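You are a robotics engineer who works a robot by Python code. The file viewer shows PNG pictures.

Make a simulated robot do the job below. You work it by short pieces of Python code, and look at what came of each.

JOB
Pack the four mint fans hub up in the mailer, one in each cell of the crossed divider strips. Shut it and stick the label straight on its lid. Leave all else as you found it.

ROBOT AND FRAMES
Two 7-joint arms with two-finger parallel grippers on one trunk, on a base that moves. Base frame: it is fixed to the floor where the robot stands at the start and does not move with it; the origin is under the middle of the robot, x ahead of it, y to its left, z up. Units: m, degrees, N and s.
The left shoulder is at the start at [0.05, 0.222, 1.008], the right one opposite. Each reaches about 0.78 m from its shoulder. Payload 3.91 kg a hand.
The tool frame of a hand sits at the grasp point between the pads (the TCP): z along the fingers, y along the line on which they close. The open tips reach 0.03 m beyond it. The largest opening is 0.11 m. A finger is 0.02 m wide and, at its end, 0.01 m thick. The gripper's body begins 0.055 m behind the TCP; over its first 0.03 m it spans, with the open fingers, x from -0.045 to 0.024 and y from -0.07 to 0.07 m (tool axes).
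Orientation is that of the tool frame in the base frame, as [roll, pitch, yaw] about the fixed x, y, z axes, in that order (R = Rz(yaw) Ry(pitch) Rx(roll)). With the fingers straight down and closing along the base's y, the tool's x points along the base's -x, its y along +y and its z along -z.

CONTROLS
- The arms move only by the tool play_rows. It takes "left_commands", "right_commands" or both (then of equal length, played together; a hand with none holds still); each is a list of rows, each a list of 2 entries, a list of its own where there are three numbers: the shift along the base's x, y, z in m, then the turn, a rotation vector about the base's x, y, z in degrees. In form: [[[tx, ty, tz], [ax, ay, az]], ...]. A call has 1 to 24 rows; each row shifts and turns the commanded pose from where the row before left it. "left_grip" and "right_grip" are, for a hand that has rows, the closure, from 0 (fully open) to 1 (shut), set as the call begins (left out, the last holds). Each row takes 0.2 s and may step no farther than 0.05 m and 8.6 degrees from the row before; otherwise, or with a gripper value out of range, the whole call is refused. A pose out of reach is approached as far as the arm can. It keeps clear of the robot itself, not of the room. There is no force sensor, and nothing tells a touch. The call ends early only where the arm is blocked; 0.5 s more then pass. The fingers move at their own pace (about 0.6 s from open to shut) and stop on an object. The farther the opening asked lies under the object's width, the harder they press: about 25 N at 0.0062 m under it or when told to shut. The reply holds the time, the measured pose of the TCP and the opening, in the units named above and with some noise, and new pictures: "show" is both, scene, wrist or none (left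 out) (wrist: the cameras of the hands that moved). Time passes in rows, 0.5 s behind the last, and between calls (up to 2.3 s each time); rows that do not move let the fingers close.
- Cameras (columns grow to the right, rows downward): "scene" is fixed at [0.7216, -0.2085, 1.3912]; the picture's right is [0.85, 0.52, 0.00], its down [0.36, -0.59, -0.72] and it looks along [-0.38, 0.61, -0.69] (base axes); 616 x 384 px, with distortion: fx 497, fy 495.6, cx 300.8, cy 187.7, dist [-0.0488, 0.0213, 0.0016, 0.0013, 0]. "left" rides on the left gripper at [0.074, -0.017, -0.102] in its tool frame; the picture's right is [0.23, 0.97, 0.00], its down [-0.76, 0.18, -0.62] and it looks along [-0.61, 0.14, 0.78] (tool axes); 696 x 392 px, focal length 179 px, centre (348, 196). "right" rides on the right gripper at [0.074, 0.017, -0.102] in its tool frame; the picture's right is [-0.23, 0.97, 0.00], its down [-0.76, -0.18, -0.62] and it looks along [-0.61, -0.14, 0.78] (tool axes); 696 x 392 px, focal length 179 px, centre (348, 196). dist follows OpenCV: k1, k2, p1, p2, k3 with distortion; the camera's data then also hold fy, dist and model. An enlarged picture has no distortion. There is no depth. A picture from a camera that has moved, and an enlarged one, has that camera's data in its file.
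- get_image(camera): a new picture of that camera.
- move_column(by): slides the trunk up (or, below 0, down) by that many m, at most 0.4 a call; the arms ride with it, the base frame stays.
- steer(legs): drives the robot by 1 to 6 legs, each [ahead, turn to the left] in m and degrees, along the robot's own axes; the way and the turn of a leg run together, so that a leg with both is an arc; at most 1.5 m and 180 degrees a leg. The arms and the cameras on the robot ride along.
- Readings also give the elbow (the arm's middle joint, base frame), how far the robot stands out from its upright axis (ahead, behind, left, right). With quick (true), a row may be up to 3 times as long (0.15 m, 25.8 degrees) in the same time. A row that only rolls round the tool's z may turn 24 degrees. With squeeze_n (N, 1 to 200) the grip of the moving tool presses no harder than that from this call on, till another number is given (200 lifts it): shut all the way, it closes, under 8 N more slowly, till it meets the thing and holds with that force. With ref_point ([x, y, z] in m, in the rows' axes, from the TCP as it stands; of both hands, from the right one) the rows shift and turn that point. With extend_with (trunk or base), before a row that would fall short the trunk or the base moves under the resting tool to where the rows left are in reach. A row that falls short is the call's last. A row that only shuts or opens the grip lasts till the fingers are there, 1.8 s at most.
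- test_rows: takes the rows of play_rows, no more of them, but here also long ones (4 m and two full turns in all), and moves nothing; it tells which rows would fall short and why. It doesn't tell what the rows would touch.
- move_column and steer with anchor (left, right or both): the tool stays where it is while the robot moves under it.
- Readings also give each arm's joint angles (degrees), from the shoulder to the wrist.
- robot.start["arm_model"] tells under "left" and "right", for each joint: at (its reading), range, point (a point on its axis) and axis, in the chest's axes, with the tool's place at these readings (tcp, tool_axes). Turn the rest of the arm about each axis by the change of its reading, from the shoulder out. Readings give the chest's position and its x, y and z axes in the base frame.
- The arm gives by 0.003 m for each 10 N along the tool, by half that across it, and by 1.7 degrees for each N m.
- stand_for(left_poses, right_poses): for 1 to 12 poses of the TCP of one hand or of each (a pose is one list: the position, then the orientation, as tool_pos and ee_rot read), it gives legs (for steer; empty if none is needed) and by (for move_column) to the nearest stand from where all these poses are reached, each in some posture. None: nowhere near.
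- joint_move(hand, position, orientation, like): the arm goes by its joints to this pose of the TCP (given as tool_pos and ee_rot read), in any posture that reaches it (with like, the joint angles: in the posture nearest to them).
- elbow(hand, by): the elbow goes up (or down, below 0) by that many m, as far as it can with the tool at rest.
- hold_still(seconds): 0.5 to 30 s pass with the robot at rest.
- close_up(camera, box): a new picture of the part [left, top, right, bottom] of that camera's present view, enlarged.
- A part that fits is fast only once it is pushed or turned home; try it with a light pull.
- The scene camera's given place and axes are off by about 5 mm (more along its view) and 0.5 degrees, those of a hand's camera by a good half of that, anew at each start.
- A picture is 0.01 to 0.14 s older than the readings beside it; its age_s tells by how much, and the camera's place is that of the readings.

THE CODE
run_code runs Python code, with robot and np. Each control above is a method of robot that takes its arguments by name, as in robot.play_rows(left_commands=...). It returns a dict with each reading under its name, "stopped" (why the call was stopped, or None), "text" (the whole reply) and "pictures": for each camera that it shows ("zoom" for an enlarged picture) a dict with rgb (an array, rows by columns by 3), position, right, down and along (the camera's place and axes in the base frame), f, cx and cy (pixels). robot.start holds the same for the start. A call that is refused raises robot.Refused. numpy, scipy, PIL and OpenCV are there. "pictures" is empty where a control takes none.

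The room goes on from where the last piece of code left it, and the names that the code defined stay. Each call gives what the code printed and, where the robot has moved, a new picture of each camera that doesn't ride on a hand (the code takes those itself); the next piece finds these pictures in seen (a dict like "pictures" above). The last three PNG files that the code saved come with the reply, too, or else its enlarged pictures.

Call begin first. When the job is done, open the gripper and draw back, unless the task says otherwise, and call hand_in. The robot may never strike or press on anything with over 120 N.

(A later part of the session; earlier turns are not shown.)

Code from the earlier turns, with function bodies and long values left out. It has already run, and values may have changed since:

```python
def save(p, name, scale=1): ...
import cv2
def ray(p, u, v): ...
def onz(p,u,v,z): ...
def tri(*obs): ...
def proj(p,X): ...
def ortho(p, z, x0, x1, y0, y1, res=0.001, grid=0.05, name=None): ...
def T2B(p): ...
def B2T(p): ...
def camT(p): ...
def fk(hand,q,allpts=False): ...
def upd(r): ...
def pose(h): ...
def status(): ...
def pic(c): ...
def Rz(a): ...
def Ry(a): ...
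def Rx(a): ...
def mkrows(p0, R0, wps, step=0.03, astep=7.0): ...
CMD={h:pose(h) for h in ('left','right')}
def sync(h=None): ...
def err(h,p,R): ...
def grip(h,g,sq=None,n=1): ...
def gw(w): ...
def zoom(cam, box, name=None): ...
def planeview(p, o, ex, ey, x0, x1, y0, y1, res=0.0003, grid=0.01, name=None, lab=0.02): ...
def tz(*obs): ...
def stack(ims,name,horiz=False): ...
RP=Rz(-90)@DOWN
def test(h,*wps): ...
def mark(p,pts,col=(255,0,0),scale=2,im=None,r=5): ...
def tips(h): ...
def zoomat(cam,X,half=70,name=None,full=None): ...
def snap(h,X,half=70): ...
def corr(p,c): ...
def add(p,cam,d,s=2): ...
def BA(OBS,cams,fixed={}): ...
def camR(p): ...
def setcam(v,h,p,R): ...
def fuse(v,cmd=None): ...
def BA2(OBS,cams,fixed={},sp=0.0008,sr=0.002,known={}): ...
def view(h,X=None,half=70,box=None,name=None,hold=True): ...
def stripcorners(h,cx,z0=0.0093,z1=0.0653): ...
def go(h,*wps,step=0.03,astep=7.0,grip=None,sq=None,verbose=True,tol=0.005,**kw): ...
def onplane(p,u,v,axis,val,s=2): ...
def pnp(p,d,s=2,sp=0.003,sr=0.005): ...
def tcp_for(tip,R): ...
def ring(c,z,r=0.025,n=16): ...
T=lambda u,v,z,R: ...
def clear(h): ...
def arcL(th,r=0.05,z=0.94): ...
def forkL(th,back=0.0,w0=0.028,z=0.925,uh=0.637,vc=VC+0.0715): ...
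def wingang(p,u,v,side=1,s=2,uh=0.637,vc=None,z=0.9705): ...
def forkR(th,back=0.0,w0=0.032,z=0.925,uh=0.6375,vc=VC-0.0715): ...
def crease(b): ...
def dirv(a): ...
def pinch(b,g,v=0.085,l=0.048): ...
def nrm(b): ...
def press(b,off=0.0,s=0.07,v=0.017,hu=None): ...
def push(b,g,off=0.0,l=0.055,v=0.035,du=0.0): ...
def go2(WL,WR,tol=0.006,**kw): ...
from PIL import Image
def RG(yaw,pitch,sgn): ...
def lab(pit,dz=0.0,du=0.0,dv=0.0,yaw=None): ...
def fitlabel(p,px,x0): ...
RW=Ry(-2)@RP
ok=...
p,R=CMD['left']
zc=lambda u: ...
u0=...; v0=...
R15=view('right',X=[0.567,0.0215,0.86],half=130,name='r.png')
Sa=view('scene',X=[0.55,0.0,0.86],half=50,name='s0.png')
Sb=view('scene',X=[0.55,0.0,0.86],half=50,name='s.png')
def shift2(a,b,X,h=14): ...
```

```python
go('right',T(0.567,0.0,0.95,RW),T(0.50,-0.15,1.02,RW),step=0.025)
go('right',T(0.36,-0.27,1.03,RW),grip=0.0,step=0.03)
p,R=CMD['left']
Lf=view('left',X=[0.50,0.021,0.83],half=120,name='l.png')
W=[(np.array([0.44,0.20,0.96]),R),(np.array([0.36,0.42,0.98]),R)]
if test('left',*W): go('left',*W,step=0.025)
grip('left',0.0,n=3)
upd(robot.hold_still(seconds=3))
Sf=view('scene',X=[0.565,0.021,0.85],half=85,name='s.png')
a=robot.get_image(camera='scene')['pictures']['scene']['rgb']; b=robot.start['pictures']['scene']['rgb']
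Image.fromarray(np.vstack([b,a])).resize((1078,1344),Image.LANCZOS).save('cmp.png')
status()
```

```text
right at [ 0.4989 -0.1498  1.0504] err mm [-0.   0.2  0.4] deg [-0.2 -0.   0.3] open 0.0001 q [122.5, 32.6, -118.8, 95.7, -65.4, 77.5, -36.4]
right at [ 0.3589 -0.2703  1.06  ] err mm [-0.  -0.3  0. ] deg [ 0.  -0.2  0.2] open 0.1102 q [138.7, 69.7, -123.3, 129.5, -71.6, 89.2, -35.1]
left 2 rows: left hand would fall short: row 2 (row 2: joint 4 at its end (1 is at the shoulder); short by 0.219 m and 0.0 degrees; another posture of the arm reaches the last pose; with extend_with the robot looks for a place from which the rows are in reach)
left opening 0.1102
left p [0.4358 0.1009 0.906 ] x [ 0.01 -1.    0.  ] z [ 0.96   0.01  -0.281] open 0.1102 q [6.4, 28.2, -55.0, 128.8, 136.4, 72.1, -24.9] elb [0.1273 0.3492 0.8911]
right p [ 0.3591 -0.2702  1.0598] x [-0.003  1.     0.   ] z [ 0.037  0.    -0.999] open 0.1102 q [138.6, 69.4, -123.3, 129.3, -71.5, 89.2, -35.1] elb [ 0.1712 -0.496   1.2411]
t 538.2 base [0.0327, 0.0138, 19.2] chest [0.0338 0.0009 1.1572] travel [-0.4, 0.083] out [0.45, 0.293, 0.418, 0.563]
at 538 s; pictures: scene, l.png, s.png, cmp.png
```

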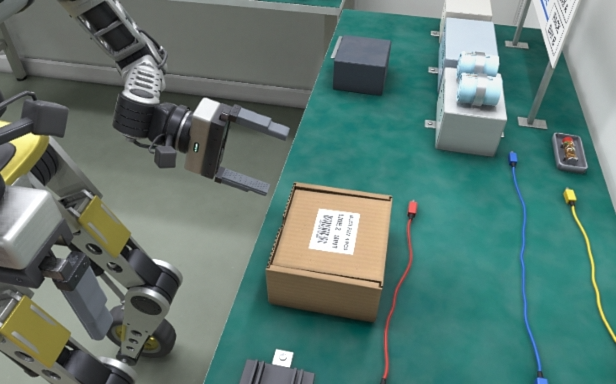

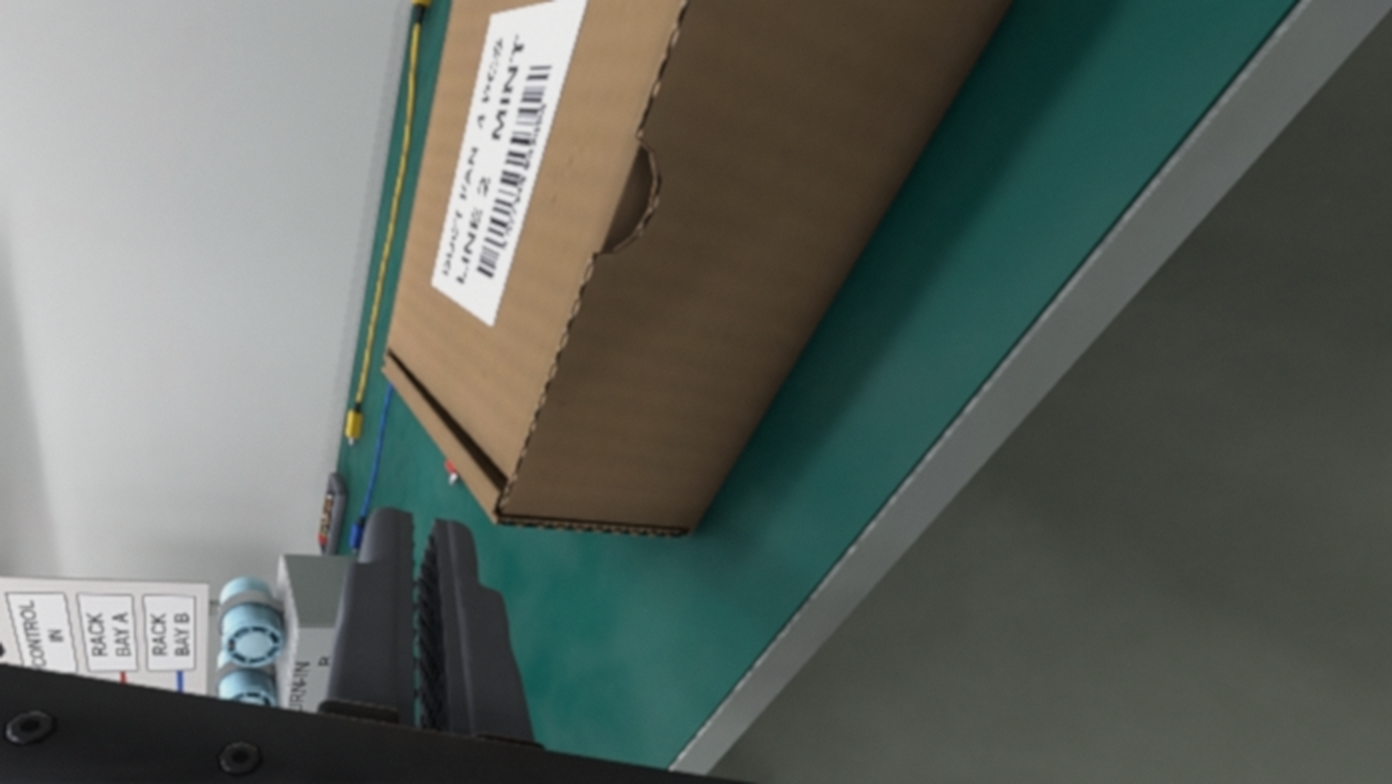

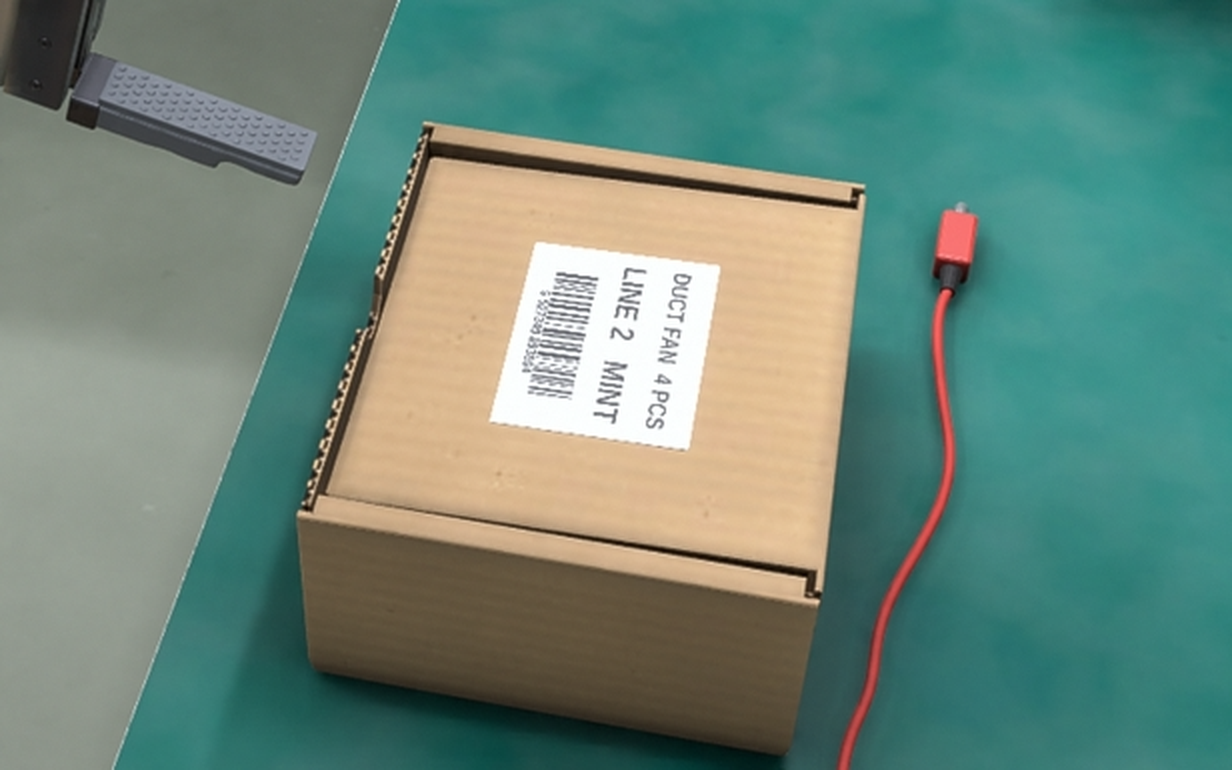

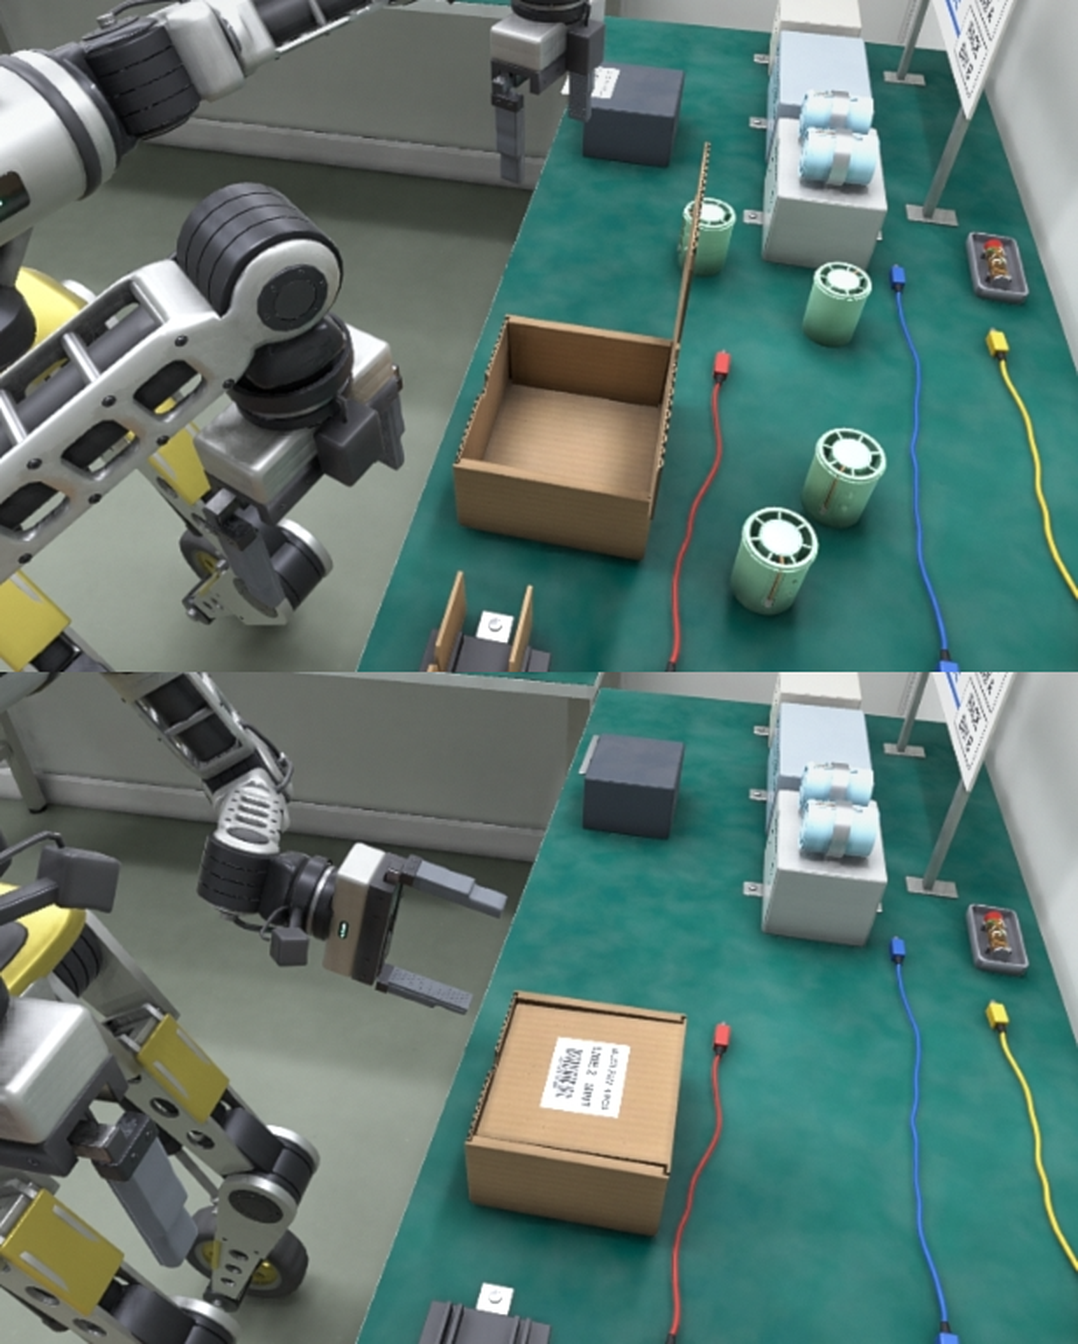

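```python
p,R=CMD['left']
W=[(p+[0,0.0,0.05],R),(p+[0.02,0.03,0.13],R)]
if test('left',*W): go('left',*W,step=0.02)
r=upd(robot.steer(legs=[[-0.08,0]])); upd(robot.hold_still(seconds=2)); sync(); status()
Sg=view('scene',X=[0.565,0.021,0.85],half=85,name='s.png')
print(shift2(Sf,Sg,[0.537,-0.0165,0.8585]),shift2(Sf,Sg,[0.497,0.092,0.857]),shift2(Sf,Sg,[0.493,-0.055,0.86]))
```

```text
left 2 rows: every row is in reach
left at [0.4569 0.1318 1.036 ] err mm [-1.4  0.9  1.8] deg [-0.   0.4  0. ] open 0.1102 q [20.6, 25.3, -42.0, 143.4, 159.5, 89.1, -45.0]
left p [0.376  0.1323 1.0369] x [ 0.009 -1.     0.   ] z [ 0.96   0.008 -0.279] open 0.1102 q [20.5, 25.3, -42.1, 143.4, 159.3, 89.1, -45.0] elb [0.1126 0.3345 0.9079]
right p [ 0.2779 -0.2699  1.0587] x [-0.003  1.     0.   ] z [ 0.035  0.    -0.999] open 0.1102 q [138.6, 69.4, -123.3, 129.4, -71.5, 89.1, -35.0] elb [ 0.0942 -0.4951  1.2419]
t 543.5 base [-0.0429, -0.0131, 19.3] chest [-0.0459  0.0004  1.1569] travel [-0.399, 0.083] out [0.47, 0.293, 0.407, 0.563]
(array([0., 0.]), 1.0) (array([0., 0.]), 0.99) (array([0., 0.]), 1.0)
at 544 s; pictures: scene, s.png
```

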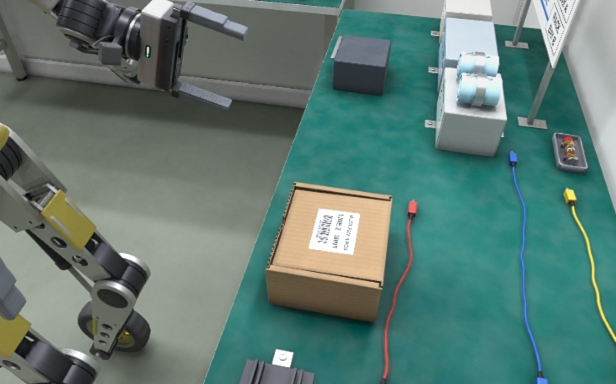

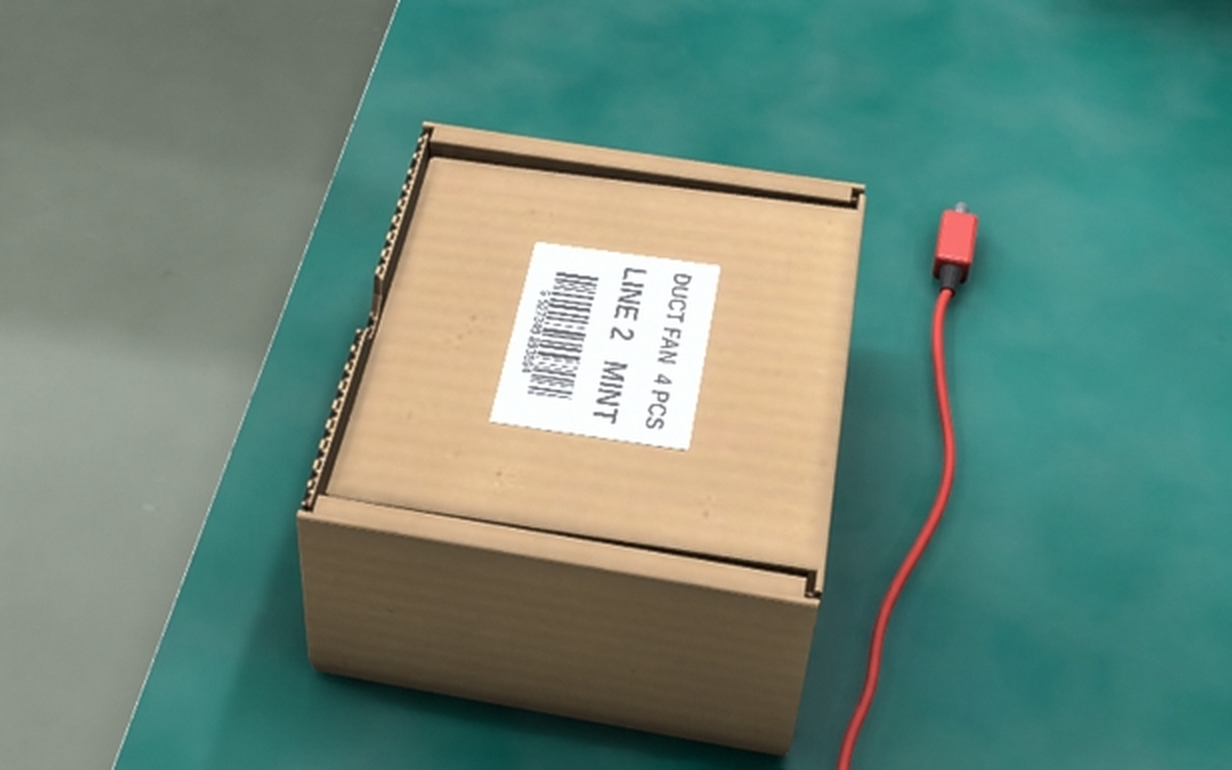

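Request:
hand_in()

```text
Handed in.
```

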